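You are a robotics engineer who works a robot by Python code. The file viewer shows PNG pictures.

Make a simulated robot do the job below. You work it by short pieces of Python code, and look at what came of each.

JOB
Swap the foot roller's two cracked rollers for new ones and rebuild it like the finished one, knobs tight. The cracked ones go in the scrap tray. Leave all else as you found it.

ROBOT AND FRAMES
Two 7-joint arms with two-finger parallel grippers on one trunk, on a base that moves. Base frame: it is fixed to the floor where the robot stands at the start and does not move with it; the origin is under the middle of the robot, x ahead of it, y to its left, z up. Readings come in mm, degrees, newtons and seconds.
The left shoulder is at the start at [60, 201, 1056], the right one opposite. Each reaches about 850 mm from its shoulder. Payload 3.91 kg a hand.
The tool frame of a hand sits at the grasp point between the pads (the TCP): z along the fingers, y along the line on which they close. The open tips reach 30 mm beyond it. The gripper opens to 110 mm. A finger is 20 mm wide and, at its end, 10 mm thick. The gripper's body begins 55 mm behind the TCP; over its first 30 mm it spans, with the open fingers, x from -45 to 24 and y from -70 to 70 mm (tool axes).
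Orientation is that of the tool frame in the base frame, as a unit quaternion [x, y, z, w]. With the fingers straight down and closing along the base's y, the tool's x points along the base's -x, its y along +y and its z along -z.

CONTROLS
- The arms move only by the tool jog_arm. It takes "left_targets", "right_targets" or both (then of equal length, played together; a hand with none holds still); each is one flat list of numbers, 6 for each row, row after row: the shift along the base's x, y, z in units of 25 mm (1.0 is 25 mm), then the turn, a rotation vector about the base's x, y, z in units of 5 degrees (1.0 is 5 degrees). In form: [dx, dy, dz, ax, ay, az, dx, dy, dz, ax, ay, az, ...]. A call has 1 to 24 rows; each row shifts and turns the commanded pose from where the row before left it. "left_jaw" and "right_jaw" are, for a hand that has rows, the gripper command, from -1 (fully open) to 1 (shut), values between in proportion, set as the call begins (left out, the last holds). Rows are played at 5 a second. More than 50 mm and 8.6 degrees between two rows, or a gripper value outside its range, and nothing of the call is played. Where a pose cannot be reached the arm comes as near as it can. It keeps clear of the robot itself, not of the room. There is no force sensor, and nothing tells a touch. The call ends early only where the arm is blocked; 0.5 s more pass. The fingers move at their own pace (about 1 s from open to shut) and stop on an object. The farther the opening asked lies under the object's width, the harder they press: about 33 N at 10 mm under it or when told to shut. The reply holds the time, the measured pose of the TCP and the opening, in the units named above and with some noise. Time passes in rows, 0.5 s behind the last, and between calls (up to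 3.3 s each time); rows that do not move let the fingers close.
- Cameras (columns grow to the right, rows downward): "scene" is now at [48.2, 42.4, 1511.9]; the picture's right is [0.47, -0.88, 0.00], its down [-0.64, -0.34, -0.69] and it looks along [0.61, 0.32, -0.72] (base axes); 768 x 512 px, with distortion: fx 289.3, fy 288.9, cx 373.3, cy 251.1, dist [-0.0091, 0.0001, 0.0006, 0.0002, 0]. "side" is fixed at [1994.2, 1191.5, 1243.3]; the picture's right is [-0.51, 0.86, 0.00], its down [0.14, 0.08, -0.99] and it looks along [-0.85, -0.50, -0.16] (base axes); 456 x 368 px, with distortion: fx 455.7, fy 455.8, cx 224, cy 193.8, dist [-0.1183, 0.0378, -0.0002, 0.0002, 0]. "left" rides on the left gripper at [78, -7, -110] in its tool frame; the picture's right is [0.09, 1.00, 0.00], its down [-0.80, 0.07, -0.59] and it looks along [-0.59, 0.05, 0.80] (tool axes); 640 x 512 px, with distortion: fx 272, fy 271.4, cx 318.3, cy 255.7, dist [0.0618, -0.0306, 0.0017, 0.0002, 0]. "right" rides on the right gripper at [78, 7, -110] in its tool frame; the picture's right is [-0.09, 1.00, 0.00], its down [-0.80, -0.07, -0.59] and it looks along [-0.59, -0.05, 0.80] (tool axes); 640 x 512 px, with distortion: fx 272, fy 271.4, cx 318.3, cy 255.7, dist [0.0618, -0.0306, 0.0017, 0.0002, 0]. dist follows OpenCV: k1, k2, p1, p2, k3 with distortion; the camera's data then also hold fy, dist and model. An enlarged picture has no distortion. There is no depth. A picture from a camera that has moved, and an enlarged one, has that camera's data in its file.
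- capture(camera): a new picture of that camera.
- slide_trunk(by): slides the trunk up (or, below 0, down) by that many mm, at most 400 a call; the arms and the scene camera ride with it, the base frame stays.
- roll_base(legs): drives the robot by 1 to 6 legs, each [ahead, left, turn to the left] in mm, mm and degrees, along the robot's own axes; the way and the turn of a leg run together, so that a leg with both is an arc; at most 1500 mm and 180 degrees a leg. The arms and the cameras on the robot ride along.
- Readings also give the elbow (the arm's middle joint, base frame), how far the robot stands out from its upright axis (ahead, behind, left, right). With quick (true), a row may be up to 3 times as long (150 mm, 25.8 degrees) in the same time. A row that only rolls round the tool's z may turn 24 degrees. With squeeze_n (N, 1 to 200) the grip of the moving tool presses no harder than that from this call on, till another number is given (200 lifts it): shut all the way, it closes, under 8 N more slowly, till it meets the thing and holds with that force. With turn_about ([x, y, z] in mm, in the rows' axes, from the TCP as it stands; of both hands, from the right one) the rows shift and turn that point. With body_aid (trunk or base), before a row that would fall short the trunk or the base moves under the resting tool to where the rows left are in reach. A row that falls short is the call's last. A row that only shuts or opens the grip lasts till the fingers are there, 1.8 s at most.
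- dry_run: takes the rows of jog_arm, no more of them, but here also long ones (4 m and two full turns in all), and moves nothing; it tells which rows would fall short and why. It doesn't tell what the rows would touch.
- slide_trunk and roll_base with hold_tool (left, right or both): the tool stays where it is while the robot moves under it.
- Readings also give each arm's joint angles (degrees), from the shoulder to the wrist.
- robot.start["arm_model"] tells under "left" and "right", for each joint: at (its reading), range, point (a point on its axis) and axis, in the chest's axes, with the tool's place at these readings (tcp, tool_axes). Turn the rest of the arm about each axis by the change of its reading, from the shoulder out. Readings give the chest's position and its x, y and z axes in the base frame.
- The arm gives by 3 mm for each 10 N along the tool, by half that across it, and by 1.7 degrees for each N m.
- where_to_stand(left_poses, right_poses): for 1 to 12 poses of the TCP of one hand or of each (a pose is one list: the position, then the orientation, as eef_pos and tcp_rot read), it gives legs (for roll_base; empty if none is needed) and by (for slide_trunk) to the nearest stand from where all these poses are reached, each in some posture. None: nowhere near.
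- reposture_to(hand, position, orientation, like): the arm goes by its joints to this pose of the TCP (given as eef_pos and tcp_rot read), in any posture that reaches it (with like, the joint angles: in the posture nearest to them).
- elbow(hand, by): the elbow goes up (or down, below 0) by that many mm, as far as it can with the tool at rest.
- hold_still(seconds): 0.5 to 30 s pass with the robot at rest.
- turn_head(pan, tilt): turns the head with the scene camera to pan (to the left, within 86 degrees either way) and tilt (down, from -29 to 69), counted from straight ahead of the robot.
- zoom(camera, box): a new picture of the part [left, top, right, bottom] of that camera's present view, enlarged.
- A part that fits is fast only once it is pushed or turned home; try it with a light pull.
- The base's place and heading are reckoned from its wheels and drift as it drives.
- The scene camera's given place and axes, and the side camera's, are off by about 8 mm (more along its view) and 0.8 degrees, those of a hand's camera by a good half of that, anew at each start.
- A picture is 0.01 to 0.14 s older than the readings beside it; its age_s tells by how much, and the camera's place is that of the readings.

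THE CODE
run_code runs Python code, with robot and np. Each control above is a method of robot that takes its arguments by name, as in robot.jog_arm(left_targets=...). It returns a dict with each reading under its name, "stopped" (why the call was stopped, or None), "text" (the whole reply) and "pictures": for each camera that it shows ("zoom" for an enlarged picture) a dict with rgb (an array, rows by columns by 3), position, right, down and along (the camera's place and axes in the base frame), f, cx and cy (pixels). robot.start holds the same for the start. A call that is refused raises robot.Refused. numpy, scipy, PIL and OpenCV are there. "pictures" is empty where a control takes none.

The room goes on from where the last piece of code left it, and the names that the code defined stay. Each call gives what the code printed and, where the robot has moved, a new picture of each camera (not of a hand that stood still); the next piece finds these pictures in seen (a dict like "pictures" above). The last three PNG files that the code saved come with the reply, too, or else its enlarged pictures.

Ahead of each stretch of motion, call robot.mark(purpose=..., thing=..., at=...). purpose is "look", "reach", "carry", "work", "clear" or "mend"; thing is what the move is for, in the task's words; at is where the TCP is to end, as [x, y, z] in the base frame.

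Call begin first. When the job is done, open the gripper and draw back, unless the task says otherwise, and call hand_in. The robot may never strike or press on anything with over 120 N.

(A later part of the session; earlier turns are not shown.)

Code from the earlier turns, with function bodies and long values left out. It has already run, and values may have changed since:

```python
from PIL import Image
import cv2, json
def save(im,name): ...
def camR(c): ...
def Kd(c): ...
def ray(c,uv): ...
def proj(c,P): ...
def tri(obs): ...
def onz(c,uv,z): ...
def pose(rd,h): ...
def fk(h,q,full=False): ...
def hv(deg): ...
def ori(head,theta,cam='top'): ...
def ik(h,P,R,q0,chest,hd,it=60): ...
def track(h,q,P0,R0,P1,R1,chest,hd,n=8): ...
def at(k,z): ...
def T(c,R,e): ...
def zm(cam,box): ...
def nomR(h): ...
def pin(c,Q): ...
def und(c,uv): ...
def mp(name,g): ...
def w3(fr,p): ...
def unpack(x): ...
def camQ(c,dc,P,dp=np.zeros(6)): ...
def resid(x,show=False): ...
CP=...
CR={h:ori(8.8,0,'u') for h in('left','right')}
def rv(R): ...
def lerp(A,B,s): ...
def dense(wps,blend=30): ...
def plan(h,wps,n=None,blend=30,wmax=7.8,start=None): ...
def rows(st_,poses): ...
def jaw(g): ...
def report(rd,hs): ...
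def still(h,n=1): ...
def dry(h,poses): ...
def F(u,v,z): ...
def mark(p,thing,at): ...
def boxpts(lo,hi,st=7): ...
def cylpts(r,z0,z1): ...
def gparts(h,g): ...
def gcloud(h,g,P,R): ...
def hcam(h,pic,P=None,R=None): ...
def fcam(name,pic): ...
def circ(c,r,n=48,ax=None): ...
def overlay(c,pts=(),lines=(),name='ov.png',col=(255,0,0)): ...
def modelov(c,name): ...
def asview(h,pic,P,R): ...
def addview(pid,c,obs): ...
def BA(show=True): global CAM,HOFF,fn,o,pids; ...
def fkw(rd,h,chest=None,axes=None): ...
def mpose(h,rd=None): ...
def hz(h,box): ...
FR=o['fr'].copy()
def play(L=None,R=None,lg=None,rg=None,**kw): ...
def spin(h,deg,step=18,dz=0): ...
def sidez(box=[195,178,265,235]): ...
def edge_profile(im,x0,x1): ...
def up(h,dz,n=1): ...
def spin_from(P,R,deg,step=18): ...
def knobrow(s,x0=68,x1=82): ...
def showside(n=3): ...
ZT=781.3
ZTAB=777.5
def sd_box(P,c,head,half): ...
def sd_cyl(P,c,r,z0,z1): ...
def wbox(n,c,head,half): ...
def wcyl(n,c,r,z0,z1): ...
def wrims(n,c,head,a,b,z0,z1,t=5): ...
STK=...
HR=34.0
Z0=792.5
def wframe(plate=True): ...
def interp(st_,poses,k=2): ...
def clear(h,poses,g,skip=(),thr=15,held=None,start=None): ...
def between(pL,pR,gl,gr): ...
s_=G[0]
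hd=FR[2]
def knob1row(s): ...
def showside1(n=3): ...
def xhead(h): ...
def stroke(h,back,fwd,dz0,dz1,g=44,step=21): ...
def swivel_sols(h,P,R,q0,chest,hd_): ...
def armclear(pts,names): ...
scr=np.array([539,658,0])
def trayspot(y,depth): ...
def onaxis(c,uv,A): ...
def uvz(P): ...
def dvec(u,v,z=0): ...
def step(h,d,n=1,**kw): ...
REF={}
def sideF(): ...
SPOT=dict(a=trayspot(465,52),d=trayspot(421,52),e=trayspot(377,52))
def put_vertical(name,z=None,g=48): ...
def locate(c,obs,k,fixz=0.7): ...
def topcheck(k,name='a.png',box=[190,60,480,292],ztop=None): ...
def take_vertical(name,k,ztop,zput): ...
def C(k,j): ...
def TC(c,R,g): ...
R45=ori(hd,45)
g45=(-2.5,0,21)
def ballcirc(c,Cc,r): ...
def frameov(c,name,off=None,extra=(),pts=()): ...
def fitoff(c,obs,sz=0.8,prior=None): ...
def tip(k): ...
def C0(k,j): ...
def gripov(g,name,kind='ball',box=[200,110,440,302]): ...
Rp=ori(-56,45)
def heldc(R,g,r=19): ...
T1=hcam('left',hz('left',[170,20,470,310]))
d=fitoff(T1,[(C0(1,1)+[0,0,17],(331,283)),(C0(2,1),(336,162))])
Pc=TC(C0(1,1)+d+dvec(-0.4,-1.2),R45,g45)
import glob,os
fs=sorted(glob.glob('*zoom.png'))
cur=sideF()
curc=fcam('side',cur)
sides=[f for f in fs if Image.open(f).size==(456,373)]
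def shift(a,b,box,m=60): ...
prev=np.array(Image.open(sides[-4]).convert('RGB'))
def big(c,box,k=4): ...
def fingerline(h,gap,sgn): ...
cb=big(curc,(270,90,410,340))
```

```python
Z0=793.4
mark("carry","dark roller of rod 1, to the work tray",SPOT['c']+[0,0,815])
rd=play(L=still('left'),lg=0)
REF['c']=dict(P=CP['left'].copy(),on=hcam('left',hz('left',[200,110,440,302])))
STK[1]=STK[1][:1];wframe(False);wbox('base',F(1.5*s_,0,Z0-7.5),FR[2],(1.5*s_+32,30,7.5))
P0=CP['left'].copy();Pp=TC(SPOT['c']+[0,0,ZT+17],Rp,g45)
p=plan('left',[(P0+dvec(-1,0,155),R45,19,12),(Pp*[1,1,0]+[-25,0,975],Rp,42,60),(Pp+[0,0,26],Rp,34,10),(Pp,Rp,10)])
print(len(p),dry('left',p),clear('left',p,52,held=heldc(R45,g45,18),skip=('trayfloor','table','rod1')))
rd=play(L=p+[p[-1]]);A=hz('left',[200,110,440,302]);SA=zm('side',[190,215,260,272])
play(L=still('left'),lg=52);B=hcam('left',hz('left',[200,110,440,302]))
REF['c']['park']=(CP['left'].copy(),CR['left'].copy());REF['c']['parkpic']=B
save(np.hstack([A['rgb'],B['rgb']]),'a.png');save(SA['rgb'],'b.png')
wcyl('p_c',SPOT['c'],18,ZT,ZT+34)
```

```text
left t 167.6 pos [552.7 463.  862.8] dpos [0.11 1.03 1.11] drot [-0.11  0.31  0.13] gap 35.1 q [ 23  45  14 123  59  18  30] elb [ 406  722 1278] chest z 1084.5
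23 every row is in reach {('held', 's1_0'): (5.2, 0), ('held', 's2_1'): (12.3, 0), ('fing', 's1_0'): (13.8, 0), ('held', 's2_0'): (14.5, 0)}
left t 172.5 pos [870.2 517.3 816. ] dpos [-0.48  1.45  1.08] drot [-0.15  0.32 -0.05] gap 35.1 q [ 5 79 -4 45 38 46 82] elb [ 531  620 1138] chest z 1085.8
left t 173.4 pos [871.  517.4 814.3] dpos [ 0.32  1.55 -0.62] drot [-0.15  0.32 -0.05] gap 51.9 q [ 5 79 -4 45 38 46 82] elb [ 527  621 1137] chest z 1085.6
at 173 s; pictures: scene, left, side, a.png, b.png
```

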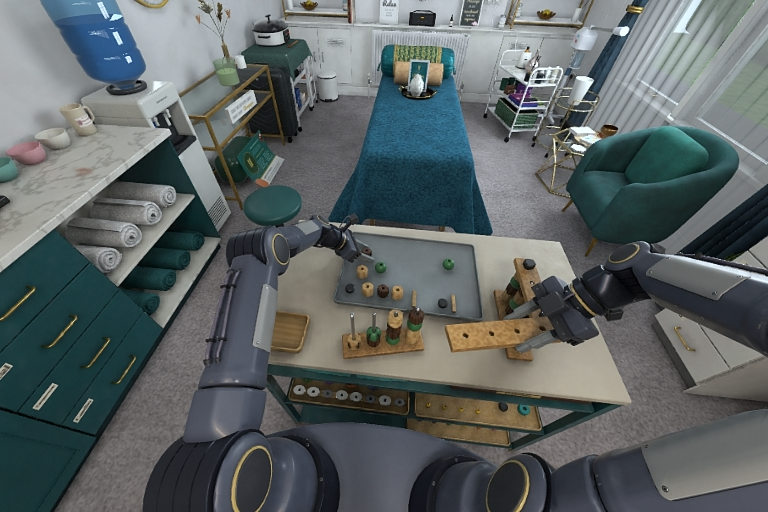

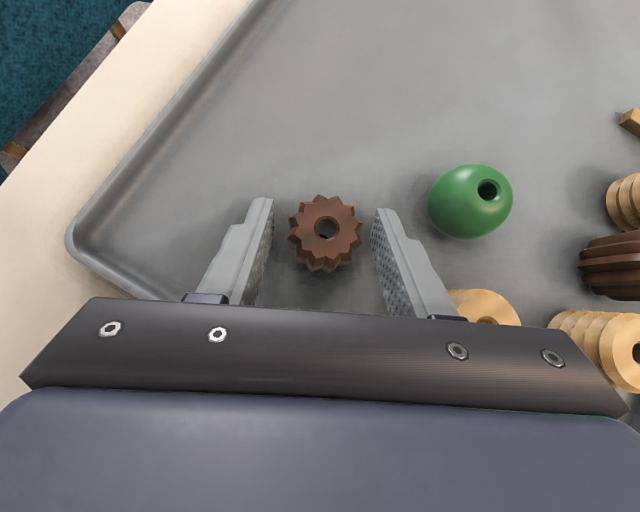

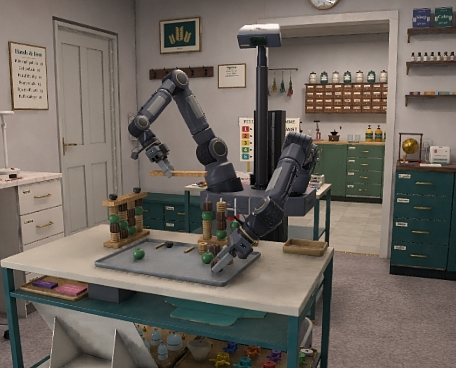

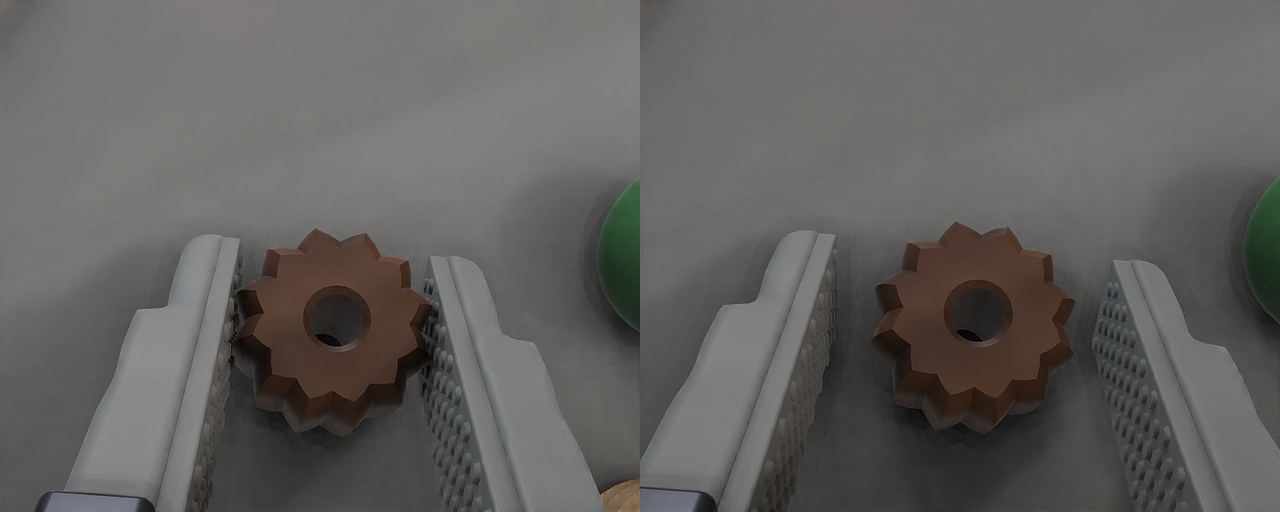

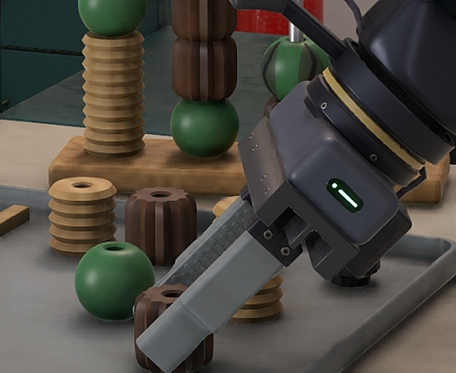

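```python
OFF=dvec(1.0,1.0)
def wframe2(): wframe(False);wbox('base',F(1.5*s_,0,Z0-7.5),FR[2],(1.5*s_+32,30,7.5))
for th in(52,55,58):
    R_=ori(hd,th);P_=TC(C(1,0),R_,g45);print(th,clear('left',[(P_,R_)],50,start=(P_-R_[:,2]*45,R_),thr=30))
R55=ori(hd,55);g55=(-2.0,0,20.5)
Pc=TC(C(1,0),R55,g55);pre=Pc-R55[:,2]*45
P0=CP['left'].copy()
p=plan('left',[(P0-Rp[:,2]*22+[0,0,40],Rp,25,20),(np.array([660,580,905]),ori(-64,51),42,50),(Pc-R55[:,2]*95,R55,42,22),(pre,R55,22)])
print(len(p),dry('left',p+[(Pc,R55)]),clear('left',p,52,thr=24))
```

```text
52 {('fing', 'base'): (5.5, 0), ('fing', 's1_0'): (7.0, 0), ('fing', 'rod1'): (20.0, 0), ('fing', 'table'): (21.4, 0), ('fing', 's2_0'): (25.8, 0), ('fing', 's2_1'): (27.6, 0), ('cam', 'rod1'): (29.1, 0)}
55 {('fing', 'base'): (5.7, 0), ('fing', 's1_0'): (7.0, 0), ('fing', 'rod1'): (20.0, 0), ('fing', 'table'): (21.6, 0), ('fing', 's2_0'): (26.0, 0), ('fing', 's2_1'): (27.4, 0)}
58 {('fing', 'base'): (5.9, 0), ('fing', 's1_0'): (7.0, 0), ('fing', 'rod1'): (20.0, 0), ('fing', 'table'): (21.8, 0), ('fing', 's2_0'): (26.2, 0), ('body', 'scraprim3'): (26.7, 0), ('fing', 's2_1'): (27.3, 0), ('body', 'scraprim0'): (29.8, 0)}
14 every row is in reach {('fing', 'p_c'): (8.0, 0), ('fing', 'trayfloor'): (11.1, 0), ('fing', 'table'): (14.9, 0), ('fing', 'p_b'): (18.2, 0), ('fing', 'newrib'): (19.7, 0), ('fing', 's1_0'): (19.9, 13)}
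at 173 s; pictures: scene, side
```

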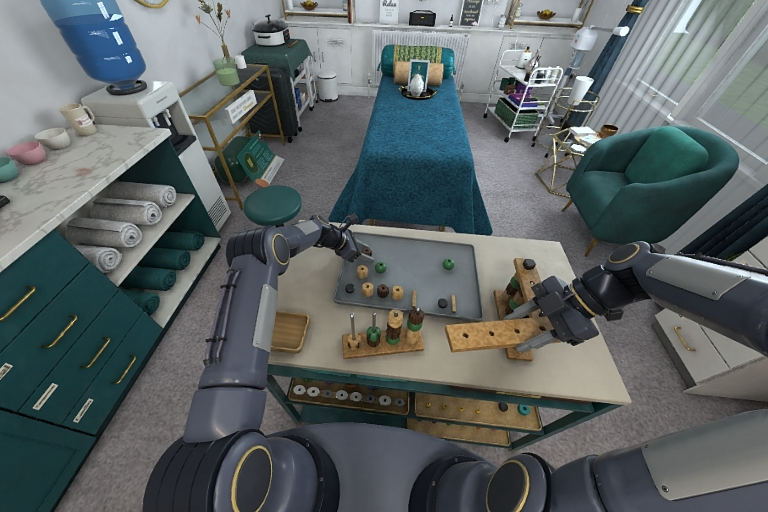

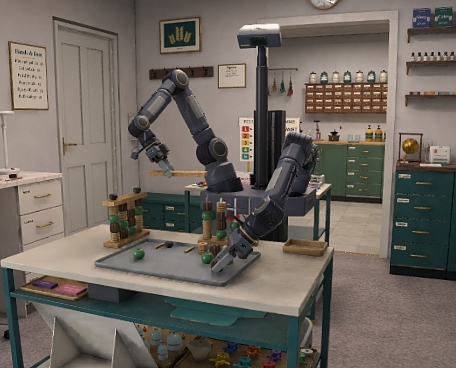

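```python
R50=ori(hd,50);g50=(-2.3,0,21)
Pc=TC(C(1,0),R50,g50);pre=Pc-R50[:,2]*45
p=plan('left',[(P0-Rp[:,2]*22+[0,0,40],Rp,25,20),(np.array([660,575,905]),ori(-64,48),42,50),(Pc-R50[:,2]*95,R50,42,22),(pre,R50,22)])
print(len(p),clear('left',p,52,thr=20))
mark("reach","cracked ribbed roller",Pc)
rd=play(L=p)
T1=hcam('left',hz('left',[170,20,470,310]));frameov(T1,'b.png',extra=[circ(C(1,0)+[0,0,17],6.2),circ(C(1,0)+[0,0,17],14.5),ballcirc(T1,C(2,1),19.3)])
print(proj(T1,[C(1,0)+[0,0,17],C(2,1)]))
```

```text
14 {('fing', 'p_c'): (8.0, 0), ('fing', 'trayfloor'): (11.0, 0), ('fing', 'table'): (14.8, 0), ('fing', 'p_b'): (18.2, 0), ('fing', 'newrib'): (19.7, 0), ('fing', 's1_0'): (19.9, 13)}
left t 176.5 pos [539.  497.7 855.4] dpos [-0.95  0.11  0.81] drot [0.1  0.04 0.2 ] gap 51.9 q [ 34  46  15 123  53  25  26] elb [ 377  758 1260] chest z 1085.7
{1: [505.8, -672.2], 2: [447.2, -617.9], 3: [448.9, -798.9], 4: [480.1, -1189.9]}
[[329.68 282.85]
 [344.4  106.  ]]
at 176 s; pictures: scene, left, side, b.png
```

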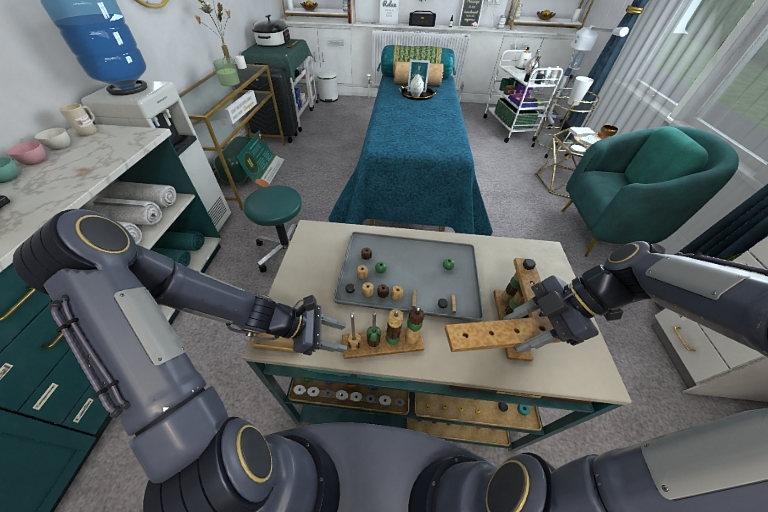

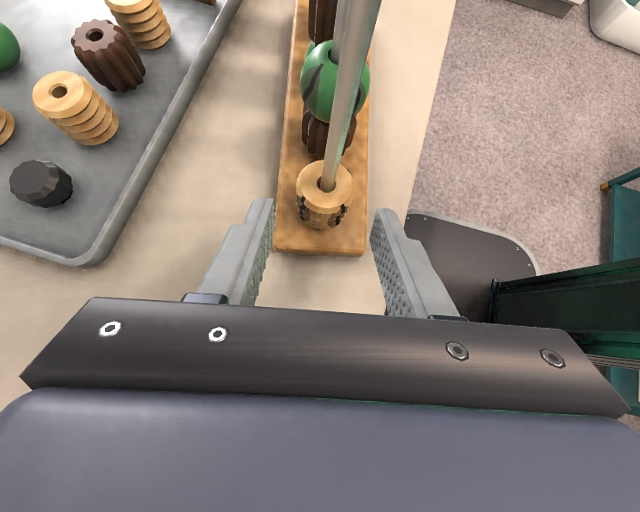

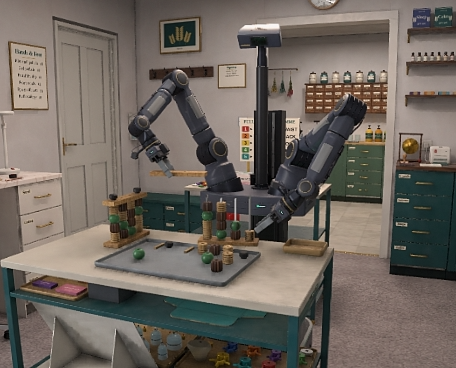

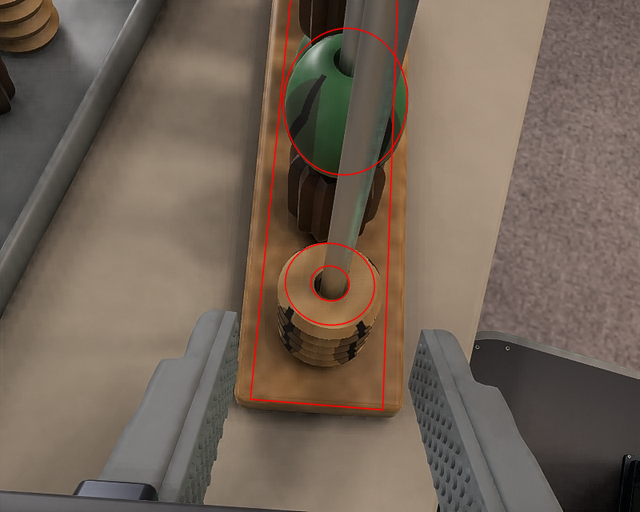

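```python
Pc=TC(C(1,0)+dvec(-1.3,-1.3),R50,g50)
rd=play(L=plan('left',[(Pc,R50,14)]))
T2=gripov(g50,'a.png','cyl')
curc=fcam('side',sideF());cb=big(curc,(270,200,410,350))
overlay(cb,[],[fingerline('left',52,-1)]+[circ(F(0,0,Z0+j*HR),15) for j in(0,1)],'b.png');
```

```text
left t 177.8 pos [547.9 465.5 824.9] dpos [-2.42 -0.56 -0.76] drot [-0.01  0.06  0.1 ] gap 51.9 q [ 36  56  21 121  58  15  20] elb [ 402  771 1210] chest z 1085.7
centre px [329.23 325.47] top px [337.65 294.2 ]
at 178 s; pictures: scene, left, side, a.png, b.png
```

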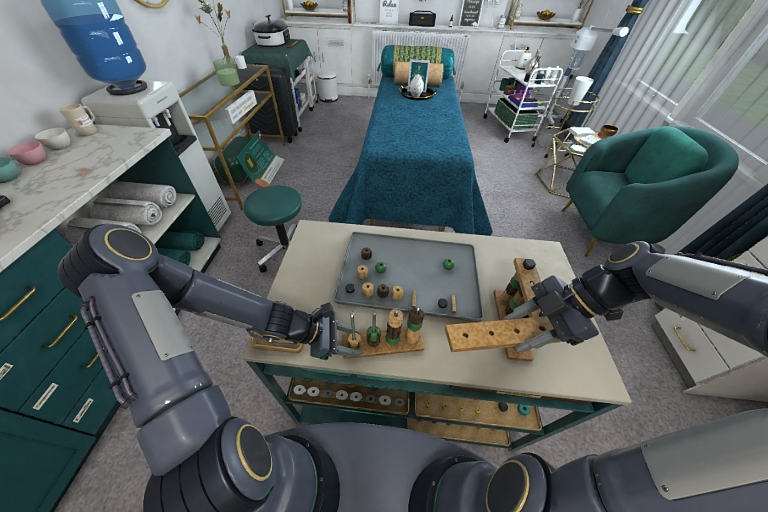

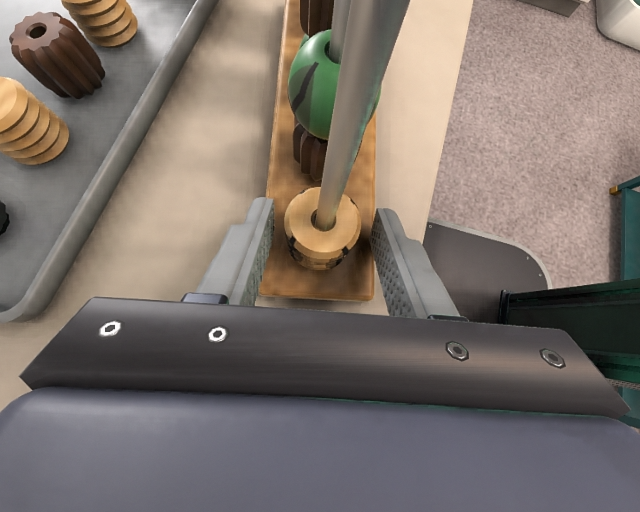

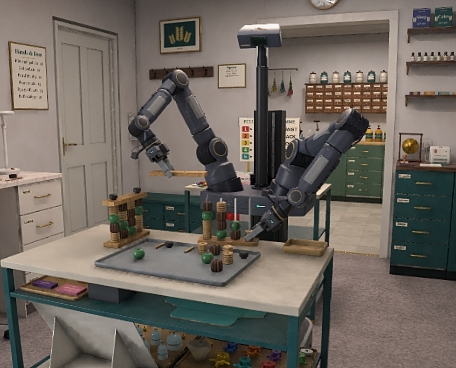

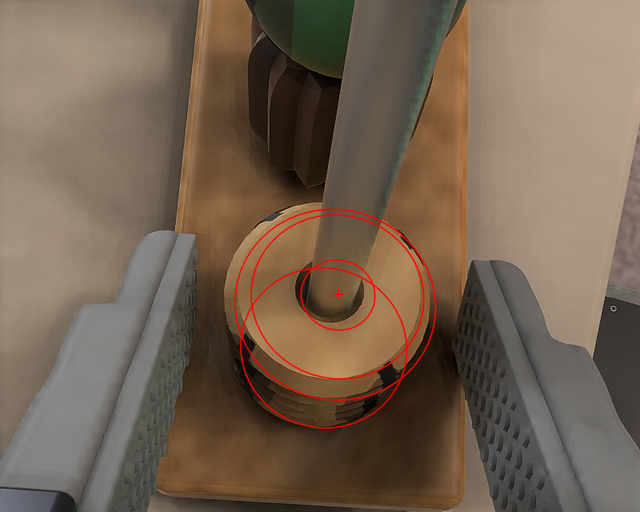

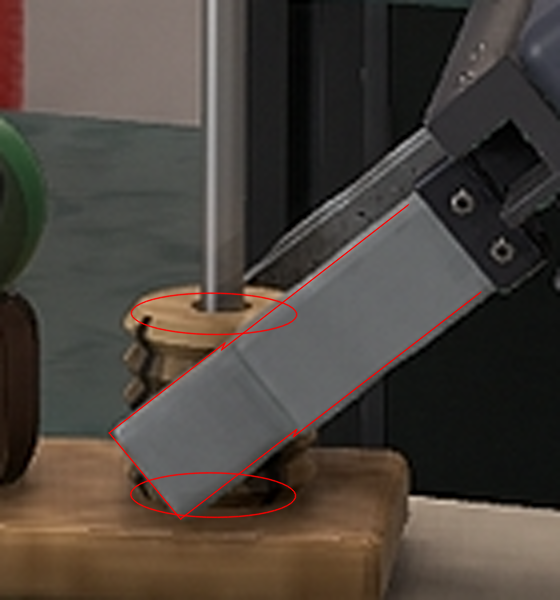

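```python
mark("carry","cracked ribbed roller, to the scrap tray",[543,640,815])
p=plan('left',[(CP['left']+dvec(0,1.1),R50)],n=1)
rd=play(L=p*4,lg=0)
REF['x1']=dict(P=CP['left'].copy(),on=hcam('left',hz('left',[200,110,440,302])))
STK[1]=[];wframe2()
Rsc=ori(-80,50);sc1=scr+hv(98)*-30;Psc=TC(sc1+[0,0,783+17],Rsc,g50)
P0=CP['left'].copy()
p=plan('left',[(P0+[0,0,188],R50,20,12),(Psc*[1,1,0]+[0,0,960],Rsc,42,60),(Psc+[0,0,45],Rsc,34)])
print(len(p),dry('left',p+[(Psc,Rsc)]),clear('left',p+[(Psc,Rsc)],48,held=heldc(R50,g50,17.3),skip=('rod1','base')),clear('left',p[10:],36,held=heldc(R50,g50,17.3),start=p[9],thr=22))
rd=play(L=p)
U2=hcam('left',hz('left',[130,40,510,344]))
rim=np.array([scr+hv(8)*a+hv(98)*b+[0,0,804] for a,b in[(-54,-74),(54,-74),(54,74),(-54,74),(-54,-74)]])
overlay(U2,[],[rim,circ(sc1+[0,0,783],17)],'a.png')
U3=fcam('side',zm('side',[265,205,345,270]));overlay(U3,[],[rim,circ(sc1+[0,0,783],17)],'b.png');
```

```text
left t 178.7 pos [549.8 468.7 825.4] dpos [-1.55  2.26 -0.26] drot [-0.22  0.2   0.11] gap 32.7 q [ 35  55  20 121  58  16  21] elb [ 404  769 1215] chest z 1085.7
18 every row is in reach {('held', 'scrapfloor'): (1.0, 18), ('held', 'table'): (5.5, 18), ('fing', 'scrapfloor'): (6.3, 18), ('fing', 'scraprim1'): (8.5, 18), ('fing', 'scraprim0'): (9.8, 18), ('fing', 'table'): (10.8, 18), ('body', 'scraprim0'): (12.1, 18), ('body', 'scraprim1'): (12.1, 18)} {('held', 'rod1'): (15.4, 0)}
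left t 182.7 pos [537.6 642.4 858.6] dpos [-3.04 -0.28 -1.66] drot [-0.    0.41  0.28] gap 32.7 q [ 36  44   0 100  30  57  34] elb [ 368  756 1264] chest z 1086.0
at 183 s; pictures: scene, left, side, a.png, b.png
```

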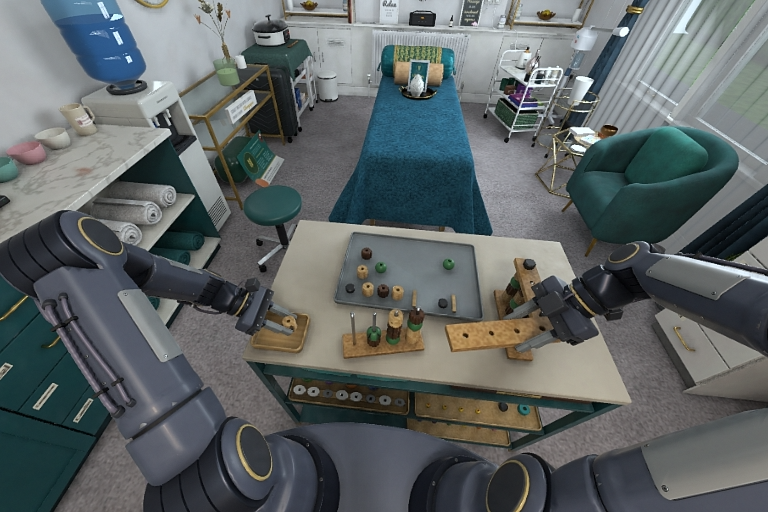

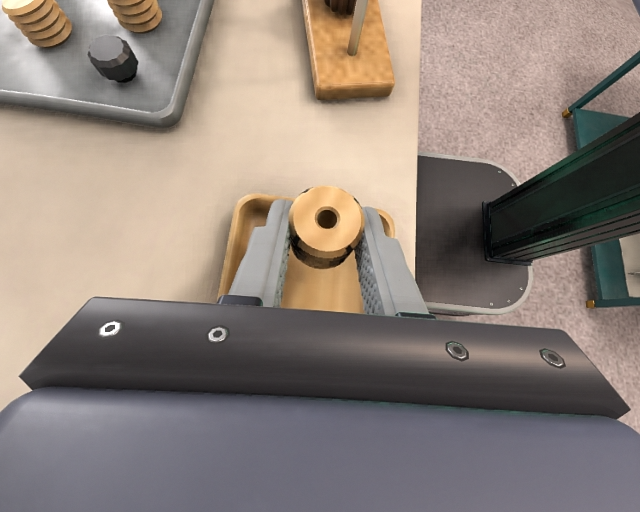

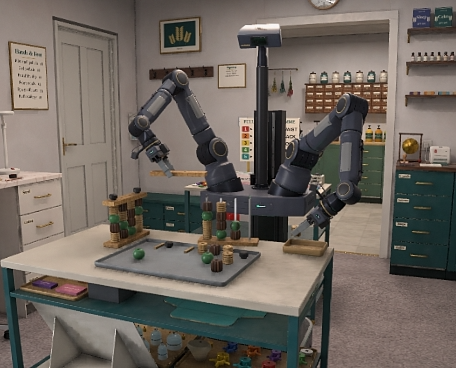

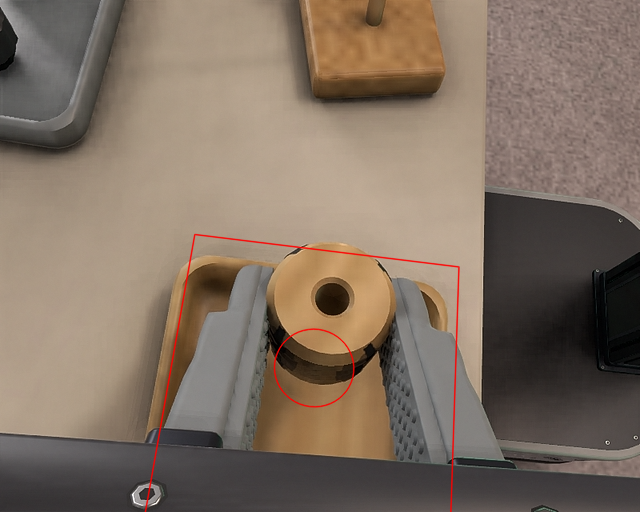

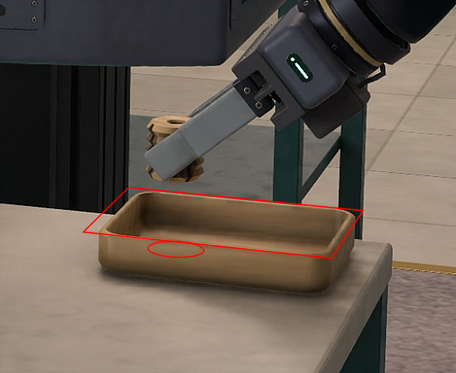

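```python
scr=np.array([543.5,662.7,0]);wrims('scraprim',scr,8,54,70,ZTAB,803,6);wbox('scrapfloor',np.r_[scr[:2],ZTAB+2],8,(54,70,2.5))
sc1=scr+hv(98)*-30;Psc=TC(sc1+[0,0,782.7+17],Rsc,g50)
p=plan('left',[(Psc,Rsc,15)]);print(clear('left',p,46,held=heldc(R50,g50,17.3)))
play(L=p+[p[-1]]);A=hz('left',[200,110,440,302]);SA=zm('side',[265,205,345,270])
play(L=still('left'),lg=46);B=hz('left',[200,110,440,302]);SB_=zm('side',[265,205,345,270])
save(np.hstack([A['rgb'],B['rgb']]),'a.png');save(np.hstack([SA['rgb'],SB_['rgb']]),'b.png')
wcyl('x1',sc1,17.3,782,816)
# plan for the cracked ball on rod 2, with bare rod 1 between the fingers
OFF=dvec(0,1.0)
for th,g in[(65,(0,0,23)),(70,(0,0,22)),(74,(0,0,21))]:
    R_=ori(hd,th);P_=TC(C(2,1),R_,g);print(th,clear('left',[(P_,R_),(P_+[0,0,130],R_)],52,start=(P_-R_[:,2]*60,R_),thr=25))
```

```text
{('held', 'scrapfloor'): (0.7, 4), ('held', 'table'): (5.2, 4), ('fing', 'scrapfloor'): (6.0, 4), ('fing', 'scraprim1'): (9.7, 4), ('fing', 'table'): (10.5, 4), ('fing', 'scraprim0'): (10.9, 4), ('body', 'scraprim0'): (12.8, 4), ('body', 'scraprim1'): (12.8, 4), ('body', 'scraprim2'): (14.4, 4), ('held', 'scraprim3'): (14.9, 2)}
left t 184.2 pos [543.5 649.8 813.7] dpos [-1.64  2.42 -1.26] drot [0.07 0.49 0.25] gap 32.7 q [38 51  1 96 28 55 33] elb [ 380  777 1230] chest z 1085.4
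left t 184.9 pos [543.2 649.8 813.5] dpos [-1.94  2.42 -1.46] drot [-0.01  0.56  0.21] gap 46.6 q [38 51  1 96 28 55 33] elb [ 380  777 1230] chest z 1085.4
65 {('body', 'rod1'): (4.6, 0), ('fing', 's2_1'): (6.0, 0), ('fing', 's2_0'): (8.9, 0), ('fing', 'rod1'): (21.0, 0), ('fing', 'rod2'): (21.0, 0)}
70 {('fing', 's2_1'): (6.0, 0), ('body', 'rod1'): (8.2, 0), ('fing', 's2_0'): (9.1, 0), ('fing', 'rod1'): (21.0, 0), ('fing', 'rod2'): (21.0, 0)}
74 {('fing', 's2_1'): (6.0, 0), ('fing', 's2_0'): (9.4, 0), ('body', 'rod1'): (10.5, 1), ('fing', 'rod1'): (21.0, 0), ('fing', 'rod2'): (21.0, 0)}
at 185 s; pictures: scene, left, side, a.png, b.png
```

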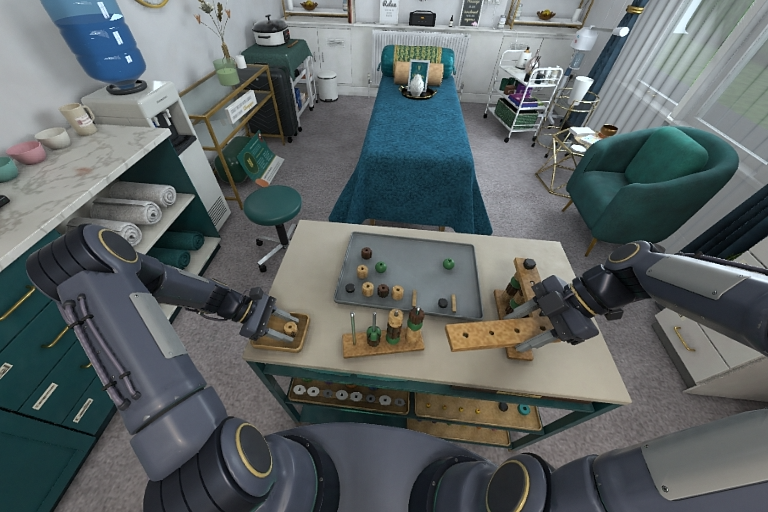

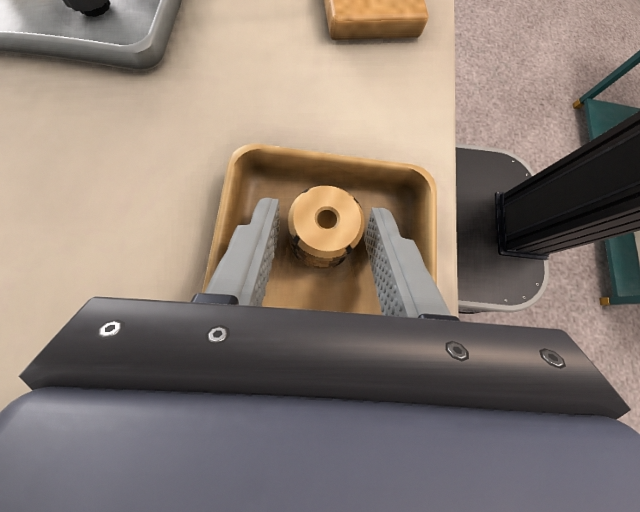

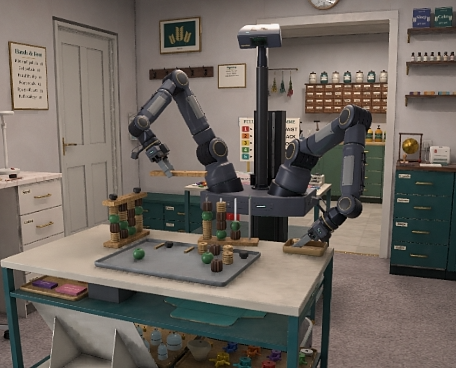

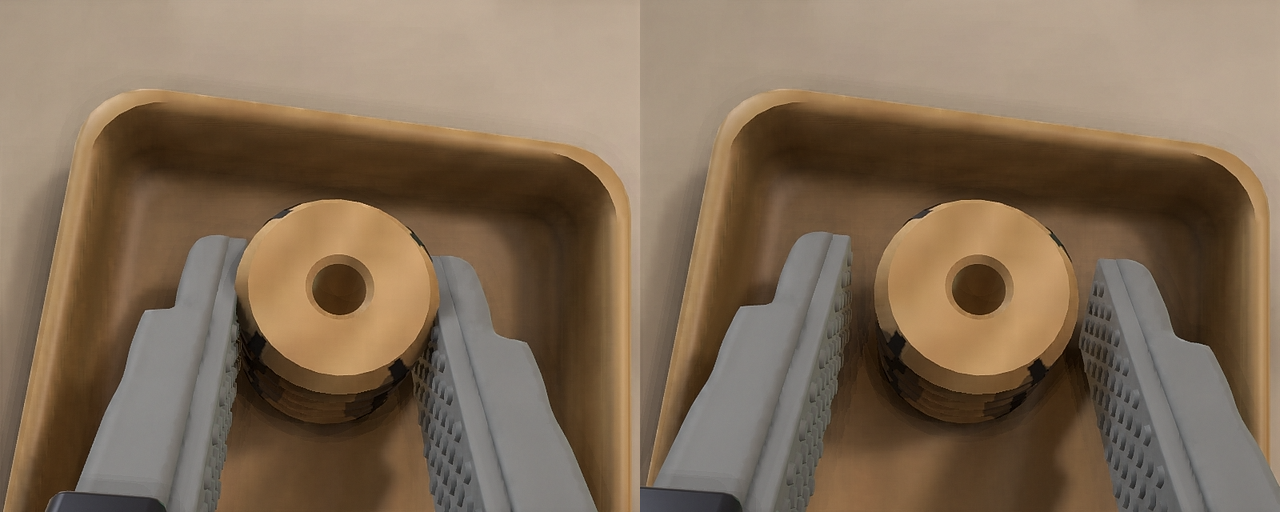

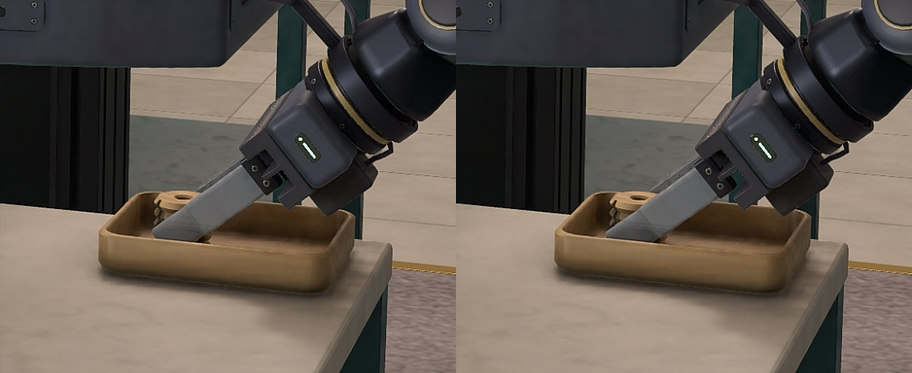

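```python
R70=ori(hd,70);g70=(0,0,22)
Pc=TC(C(2,1),R70,g70);pre=Pc-R70[:,2]*40
P0=CP['left'].copy()
p=plan('left',[(P0+[0,0,52],Rsc,22,25),(Pc-R70[:,2]*125,ori(hd,66),42,30),(pre,R70,24)])
print(len(p),dry('left',p+[(Pc,R70),(Pc+[0,0,65],R70),(Pc+[0,0,135],R70)]),clear('left',p,52,thr=20))
mark("reach","cracked green ball",Pc)
rd=play(L=p,lg=52)
T1=hcam('left',hz('left',[170,40,470,320]));frameov(T1,'a.png',extra=[circ(C(2,1)+[0,0,17],6.2),ballcirc(T1,C(2,1),19.3)])
print(proj(T1,[C(2,1)+[0,0,17],C(2,1)]))
curc=fcam('side',zm('side',[215,175,305,250]));overlay(big(curc,(60,60,300,300),3),[],[fingerline('left',52,-1)],'b.png');
```

```text
10 every row is in reach {('fing', 'x1'): (8.7, 1), ('fing', 'scraprim1'): (9.8, 0), ('fing', 'scraprim0'): (10.7, 0), ('fing', 'scrapfloor'): (11.0, 0), ('fing', 'table'): (15.5, 0), ('body', 'scraprim0'): (17.9, 0), ('body', 'scraprim1'): (17.9, 0), ('fing', 's2_1'): (17.9, 9), ('fing', 'scraprim3'): (18.7, 0), ('body', 'scraprim2'): (19.0, 0)}
left t 187.4 pos [553.9 459.9 863.1] dpos [-0.67  1.51 -2.51] drot [-0.12  0.11  0.04] gap 51.7 q [ 42  58  21 118  60  36  13] elb [ 386  790 1190] chest z 1085.4
{1: [427.9, -199.9], 2: [383.6, -145.7], 3: [376.1, -203.1], 4: [380.0, -314.2]}
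[[331.68 239.16]
 [326.25 279.41]]
at 187 s; pictures: scene, left, side, a.png, b.png
```

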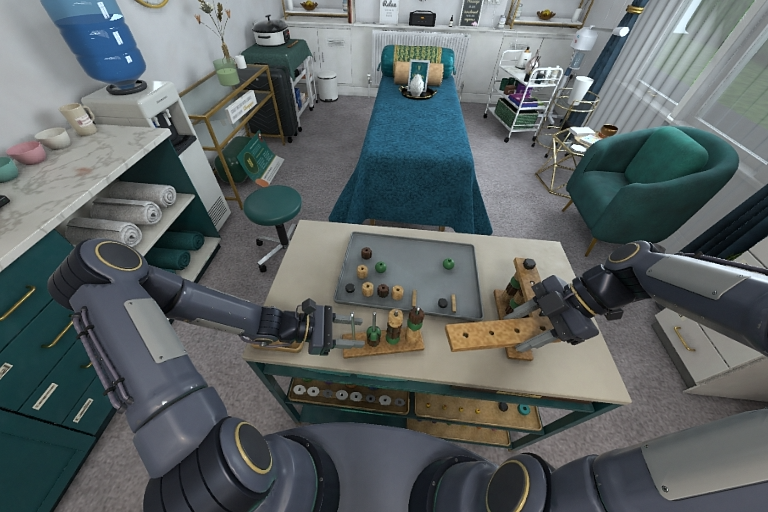

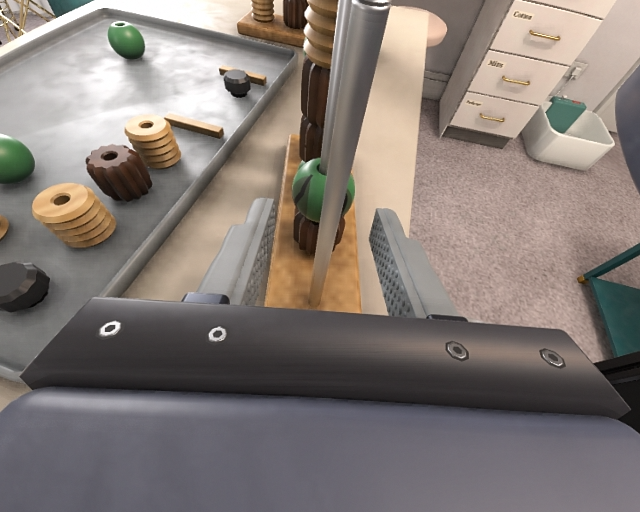

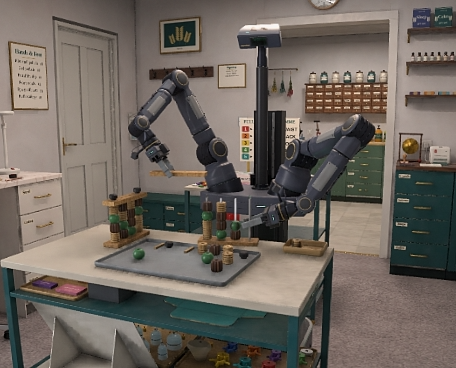

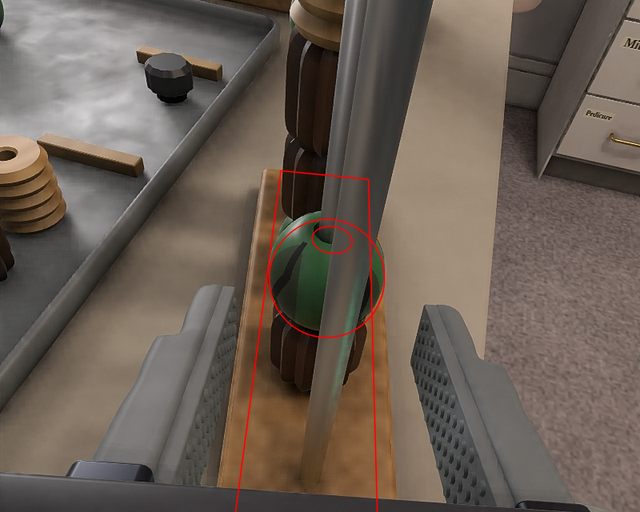

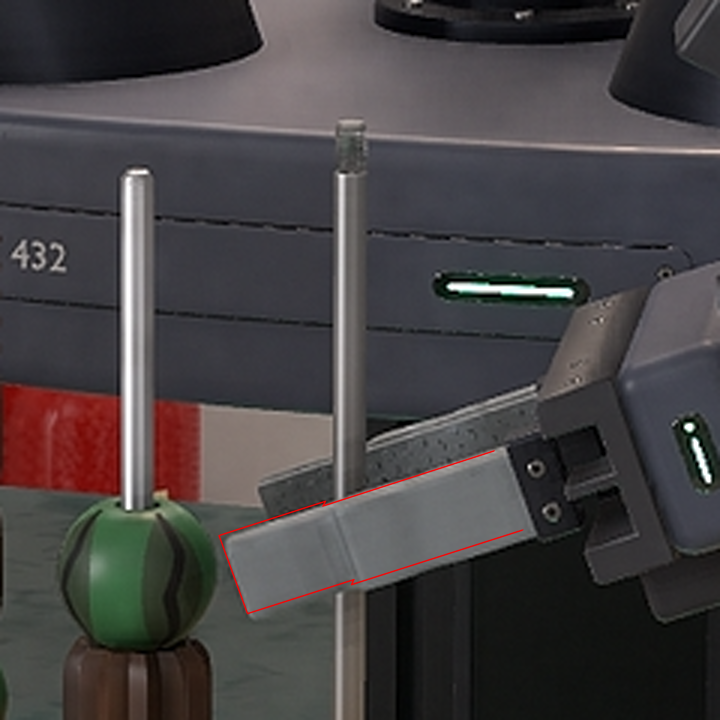

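```python
Pc=TC(C(2,1)+dvec(1.0,-0.5,0.7),R70,g70)
rd=play(L=plan('left',[(Pc,R70,12)]))
T2=gripov(g70,'a.png')
def sideov(gap,name,box=[195,170,285,245],crop=(100,60,340,330),extra=()):
    c=fcam('side',zm('side',box));cb=big(c,crop,3)
    edge=np.array([CP['left']+CR['left']@np.array([24,y,-55]) for y in(-70,0,70)])
    overlay(cb,[edge[1]],[fingerline('left',gap,-1),edge]+list(extra),name);return c
sideov(52,'b.png');
```

```text
left t 188.8 pos [569.1 423.1 852. ] dpos [ 1.51  1.04 -0.62] drot [-0.12  0.11  0.04] gap 51.7 q [ 39  64  25 117  66  30   8] elb [ 409  787 1158] chest z 1085.4
centre px [330.44 312.36] top px [340.48 249.27]
at 189 s; pictures: scene, left, side, a.png, b.png
```

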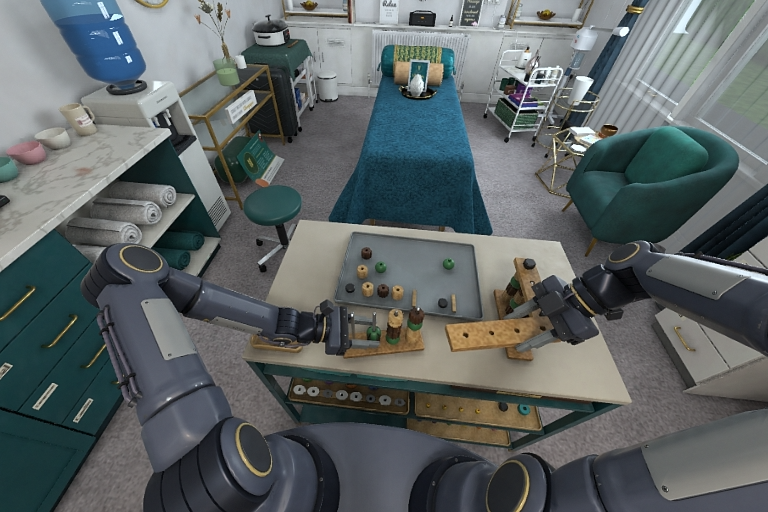

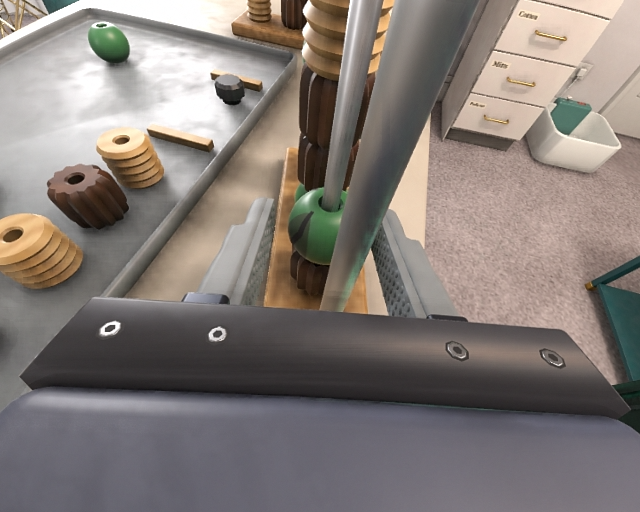

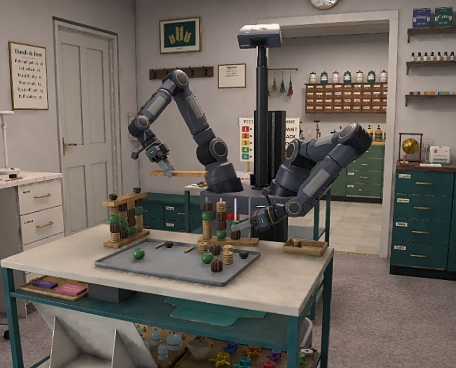

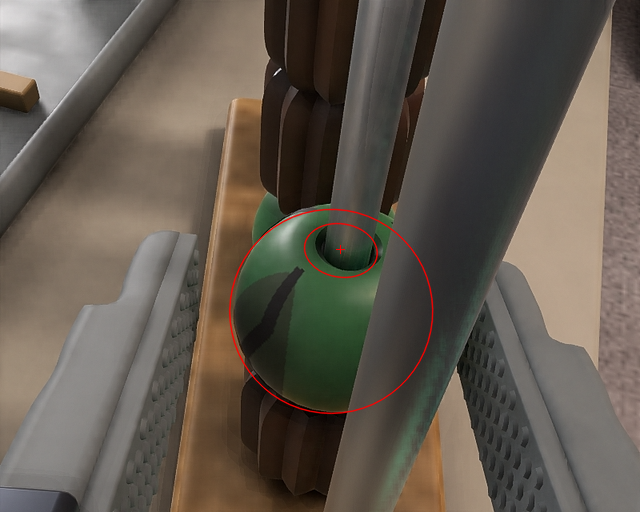

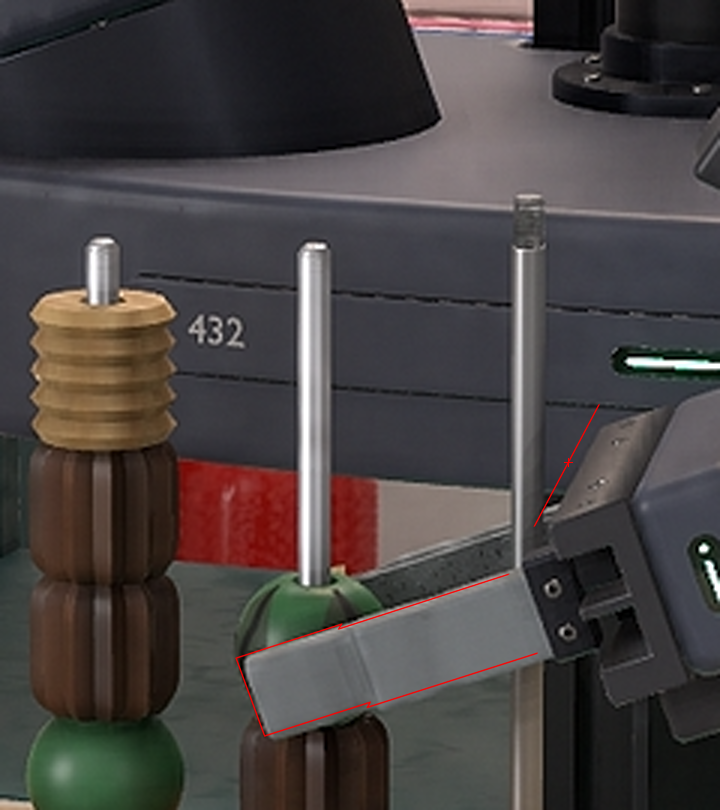

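```python
sc2=scr+hv(98)*24
mark("carry","cracked green ball, to the scrap tray",sc2+[0,15,815])
p=plan('left',[(CP['left']+dvec(0.3,-0.9),R70)],n=1)
rd=play(L=p*4,lg=0)
REF['x2']=dict(P=CP['left'].copy(),on=hcam('left',hz('left',[200,110,440,302])))
STK[2]=STK[2][:1];wframe2()
Rsc2=ori(-80,55);gx=(0,0,22.5);Psc=TC(sc2+[0,0,782.5+18.7],Rsc2,gx)
P0=CP['left'].copy()
p=plan('left',[(P0+[0,0,152],R70,18,10),(Psc*[1,1,0]+[0,0,960],ori(-78,60),42,60),(Psc+[0,0,45],Rsc2,34,15),(Psc,Rsc2,14)])
sph=np.array([gx+19.3*np.array([np.cos(a)*np.cos(b),np.sin(a)*np.cos(b),np.sin(b)]) for a in np.linspace(0,6.28,20) for b in np.linspace(-1.57,1.57,11)])
print(len(p),dry('left',p),clear('left',p,50,held=sph,skip=('rod2','s2_0','table')))
rd=play(L=p[:10]);A=hz('left',[200,110,440,302]);SA=sideF();print(p[9][0])
save(A['rgb'],'a.png');save(SA['rgb'],'b.png')
```

```text
left t 190.1 pos [566.1 423.1 852.7] dpos [-0.75  1.64  0.08] drot [-0.03  0.28 -0.16] gap 36.9 q [ 39  64  25 117  66  30   8] elb [ 409  788 1159] chest z 1085.4
22 every row is in reach {('held', 'scrapfloor'): (0.1, 21), ('fing', 'scrapfloor'): (6.7, 21), ('body', 'rod1'): (7.0, 0), ('fing', 'scraprim1'): (7.4, 21), ('fing', 'scraprim0'): (8.9, 21), ('fing', 'scraprim2'): (10.7, 21), ('held', 's3_1'): (13.3, 1), ('held', 's3_2'): (13.3, 2), ('held', 'rod1'): (13.4, 10), ('held', 's3_3'): (14.0, 4)}
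left t 192.7 pos [560.  471.1 996.4] dpos [-1.85  2.29 -0.76] drot [-0.19  0.3  -0.31] gap 36.9 q [ 36  32  25 122  55  46  38] elb [ 325  740 1317] chest z 1085.4
[561.85 468.81 997.16]
at 193 s; pictures: scene, left, side, a.png, b.png
```

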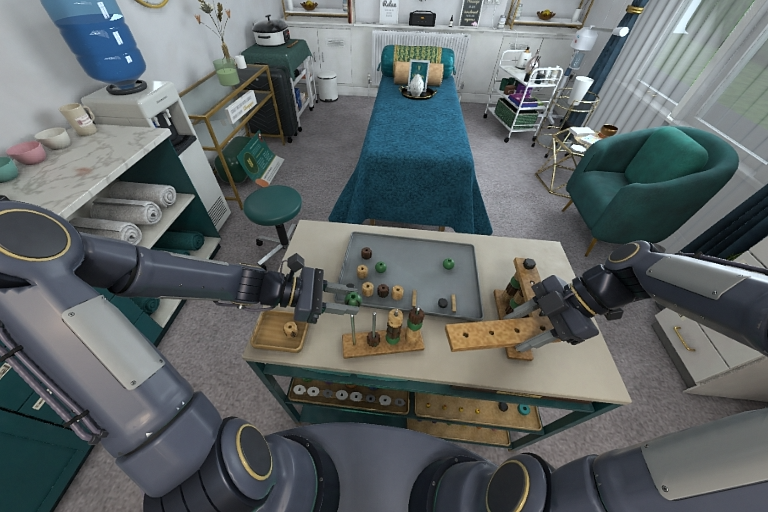

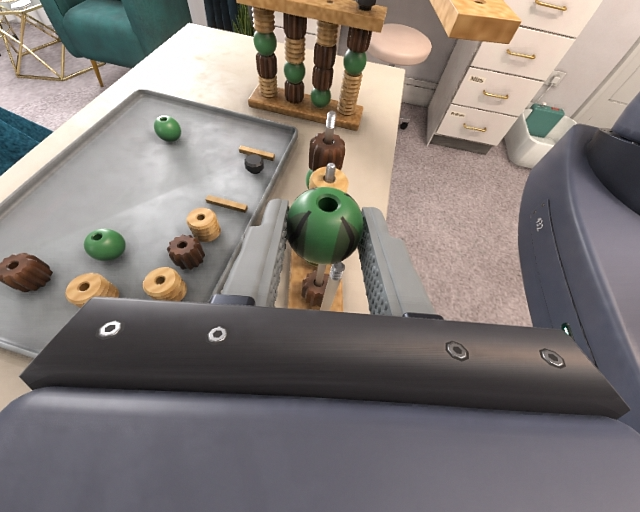

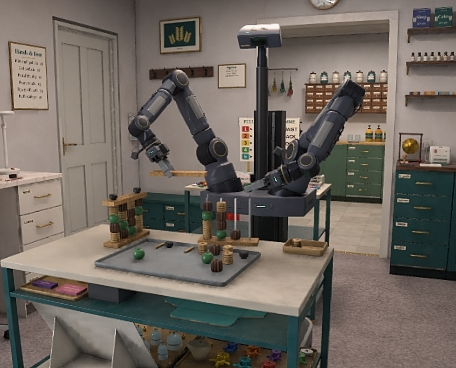

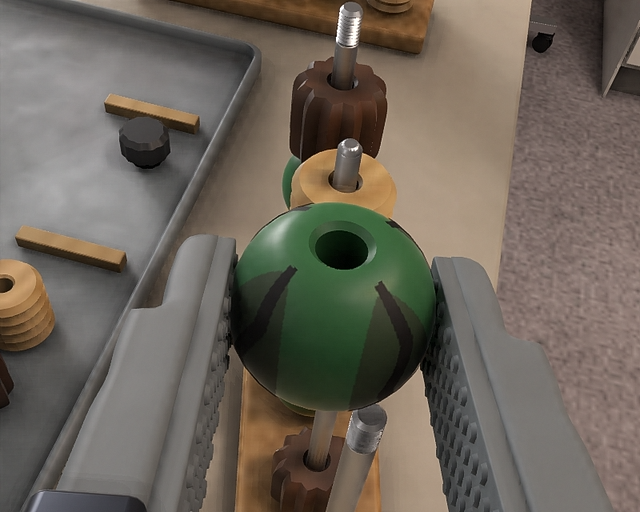

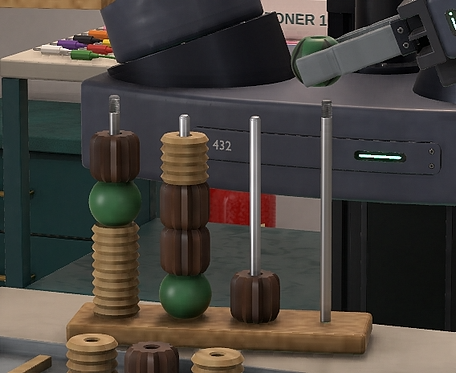

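```python
NBv1=hcam('left',hz('left',[130,95,210,159]));NBv2=fcam('scene',zm('scene',[420,245,480,285]));NBv3=fcam('side',zm('side',[120,238,160,270]))
def greenfit(c,guess=None,rad=None):
    im=c['rgb'].astype(int);m=((im[...,1]>im[...,0]*1.25+3)&(im[...,1]>im[...,2]*1.1+3)).astype(np.uint8)
    cs,_=cv2.findContours(m,cv2.RETR_EXTERNAL,cv2.CHAIN_APPROX_NONE)
    cs=[x for x in cs if cv2.contourArea(x)>300]
    x=max(cs,key=cv2.contourArea) if guess is None else min(cs,key=lambda x:np.linalg.norm(x[:,0].mean(0)-guess))
    x=cv2.convexHull(x)[:,0].astype(float)
    V=np.array([ray(c,u)[1] for u in x]);a=np.linalg.lstsq(V,np.ones(len(V)),rcond=None)[0];ca=1/np.linalg.norm(a);a*=ca
    dist=19.2/np.sqrt(1-ca*ca);return proj(c,c['position']+a*dist)[0],c['position']+a*dist
ob=[(c,greenfit(c)[0]) for c in(NBv1,NBv2,NBv3)];print(ob[0][1],tri(ob),[onz(c,u,ZT+17) for c,u in ob])
rd=play(L=p[10:]+[p[-1]]);A=hz('left',[200,110,440,302])
play(L=still('left'),lg=50);B=hz('left',[200,110,440,302])
save(np.hstack([A['rgb'],B['rgb']]),'a.png');wcyl('x2',sc2,19.3,782,818)
```

```text
[297.72 267.95] (array([903.05, 230.59, 801.97]), [2.8, 2.1, 1.3]) [array([911.81, 224.87, 798.3 ]), array([903.87, 229.25, 798.3 ]), array([895.89, 225.48, 798.3 ])]
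left t 195.6 pos [535.3 703.9 811.8] dpos [-1.66 -0.72 -2.31] drot [-0.09  0.34 -0.02] gap 36.9 q [48 55  6 85 22 67 34] elb [ 354  806 1199] chest z 1084.3
left t 196.4 pos [535.3 703.4 811.8] dpos [-1.66 -1.22 -2.31] drot [-0.24  0.4   0.11] gap 49.7 q [48 55  6 85 22 67 34] elb [ 353  806 1197] chest z 1084.3
at 196 s; pictures: scene, left, side, a.png
```

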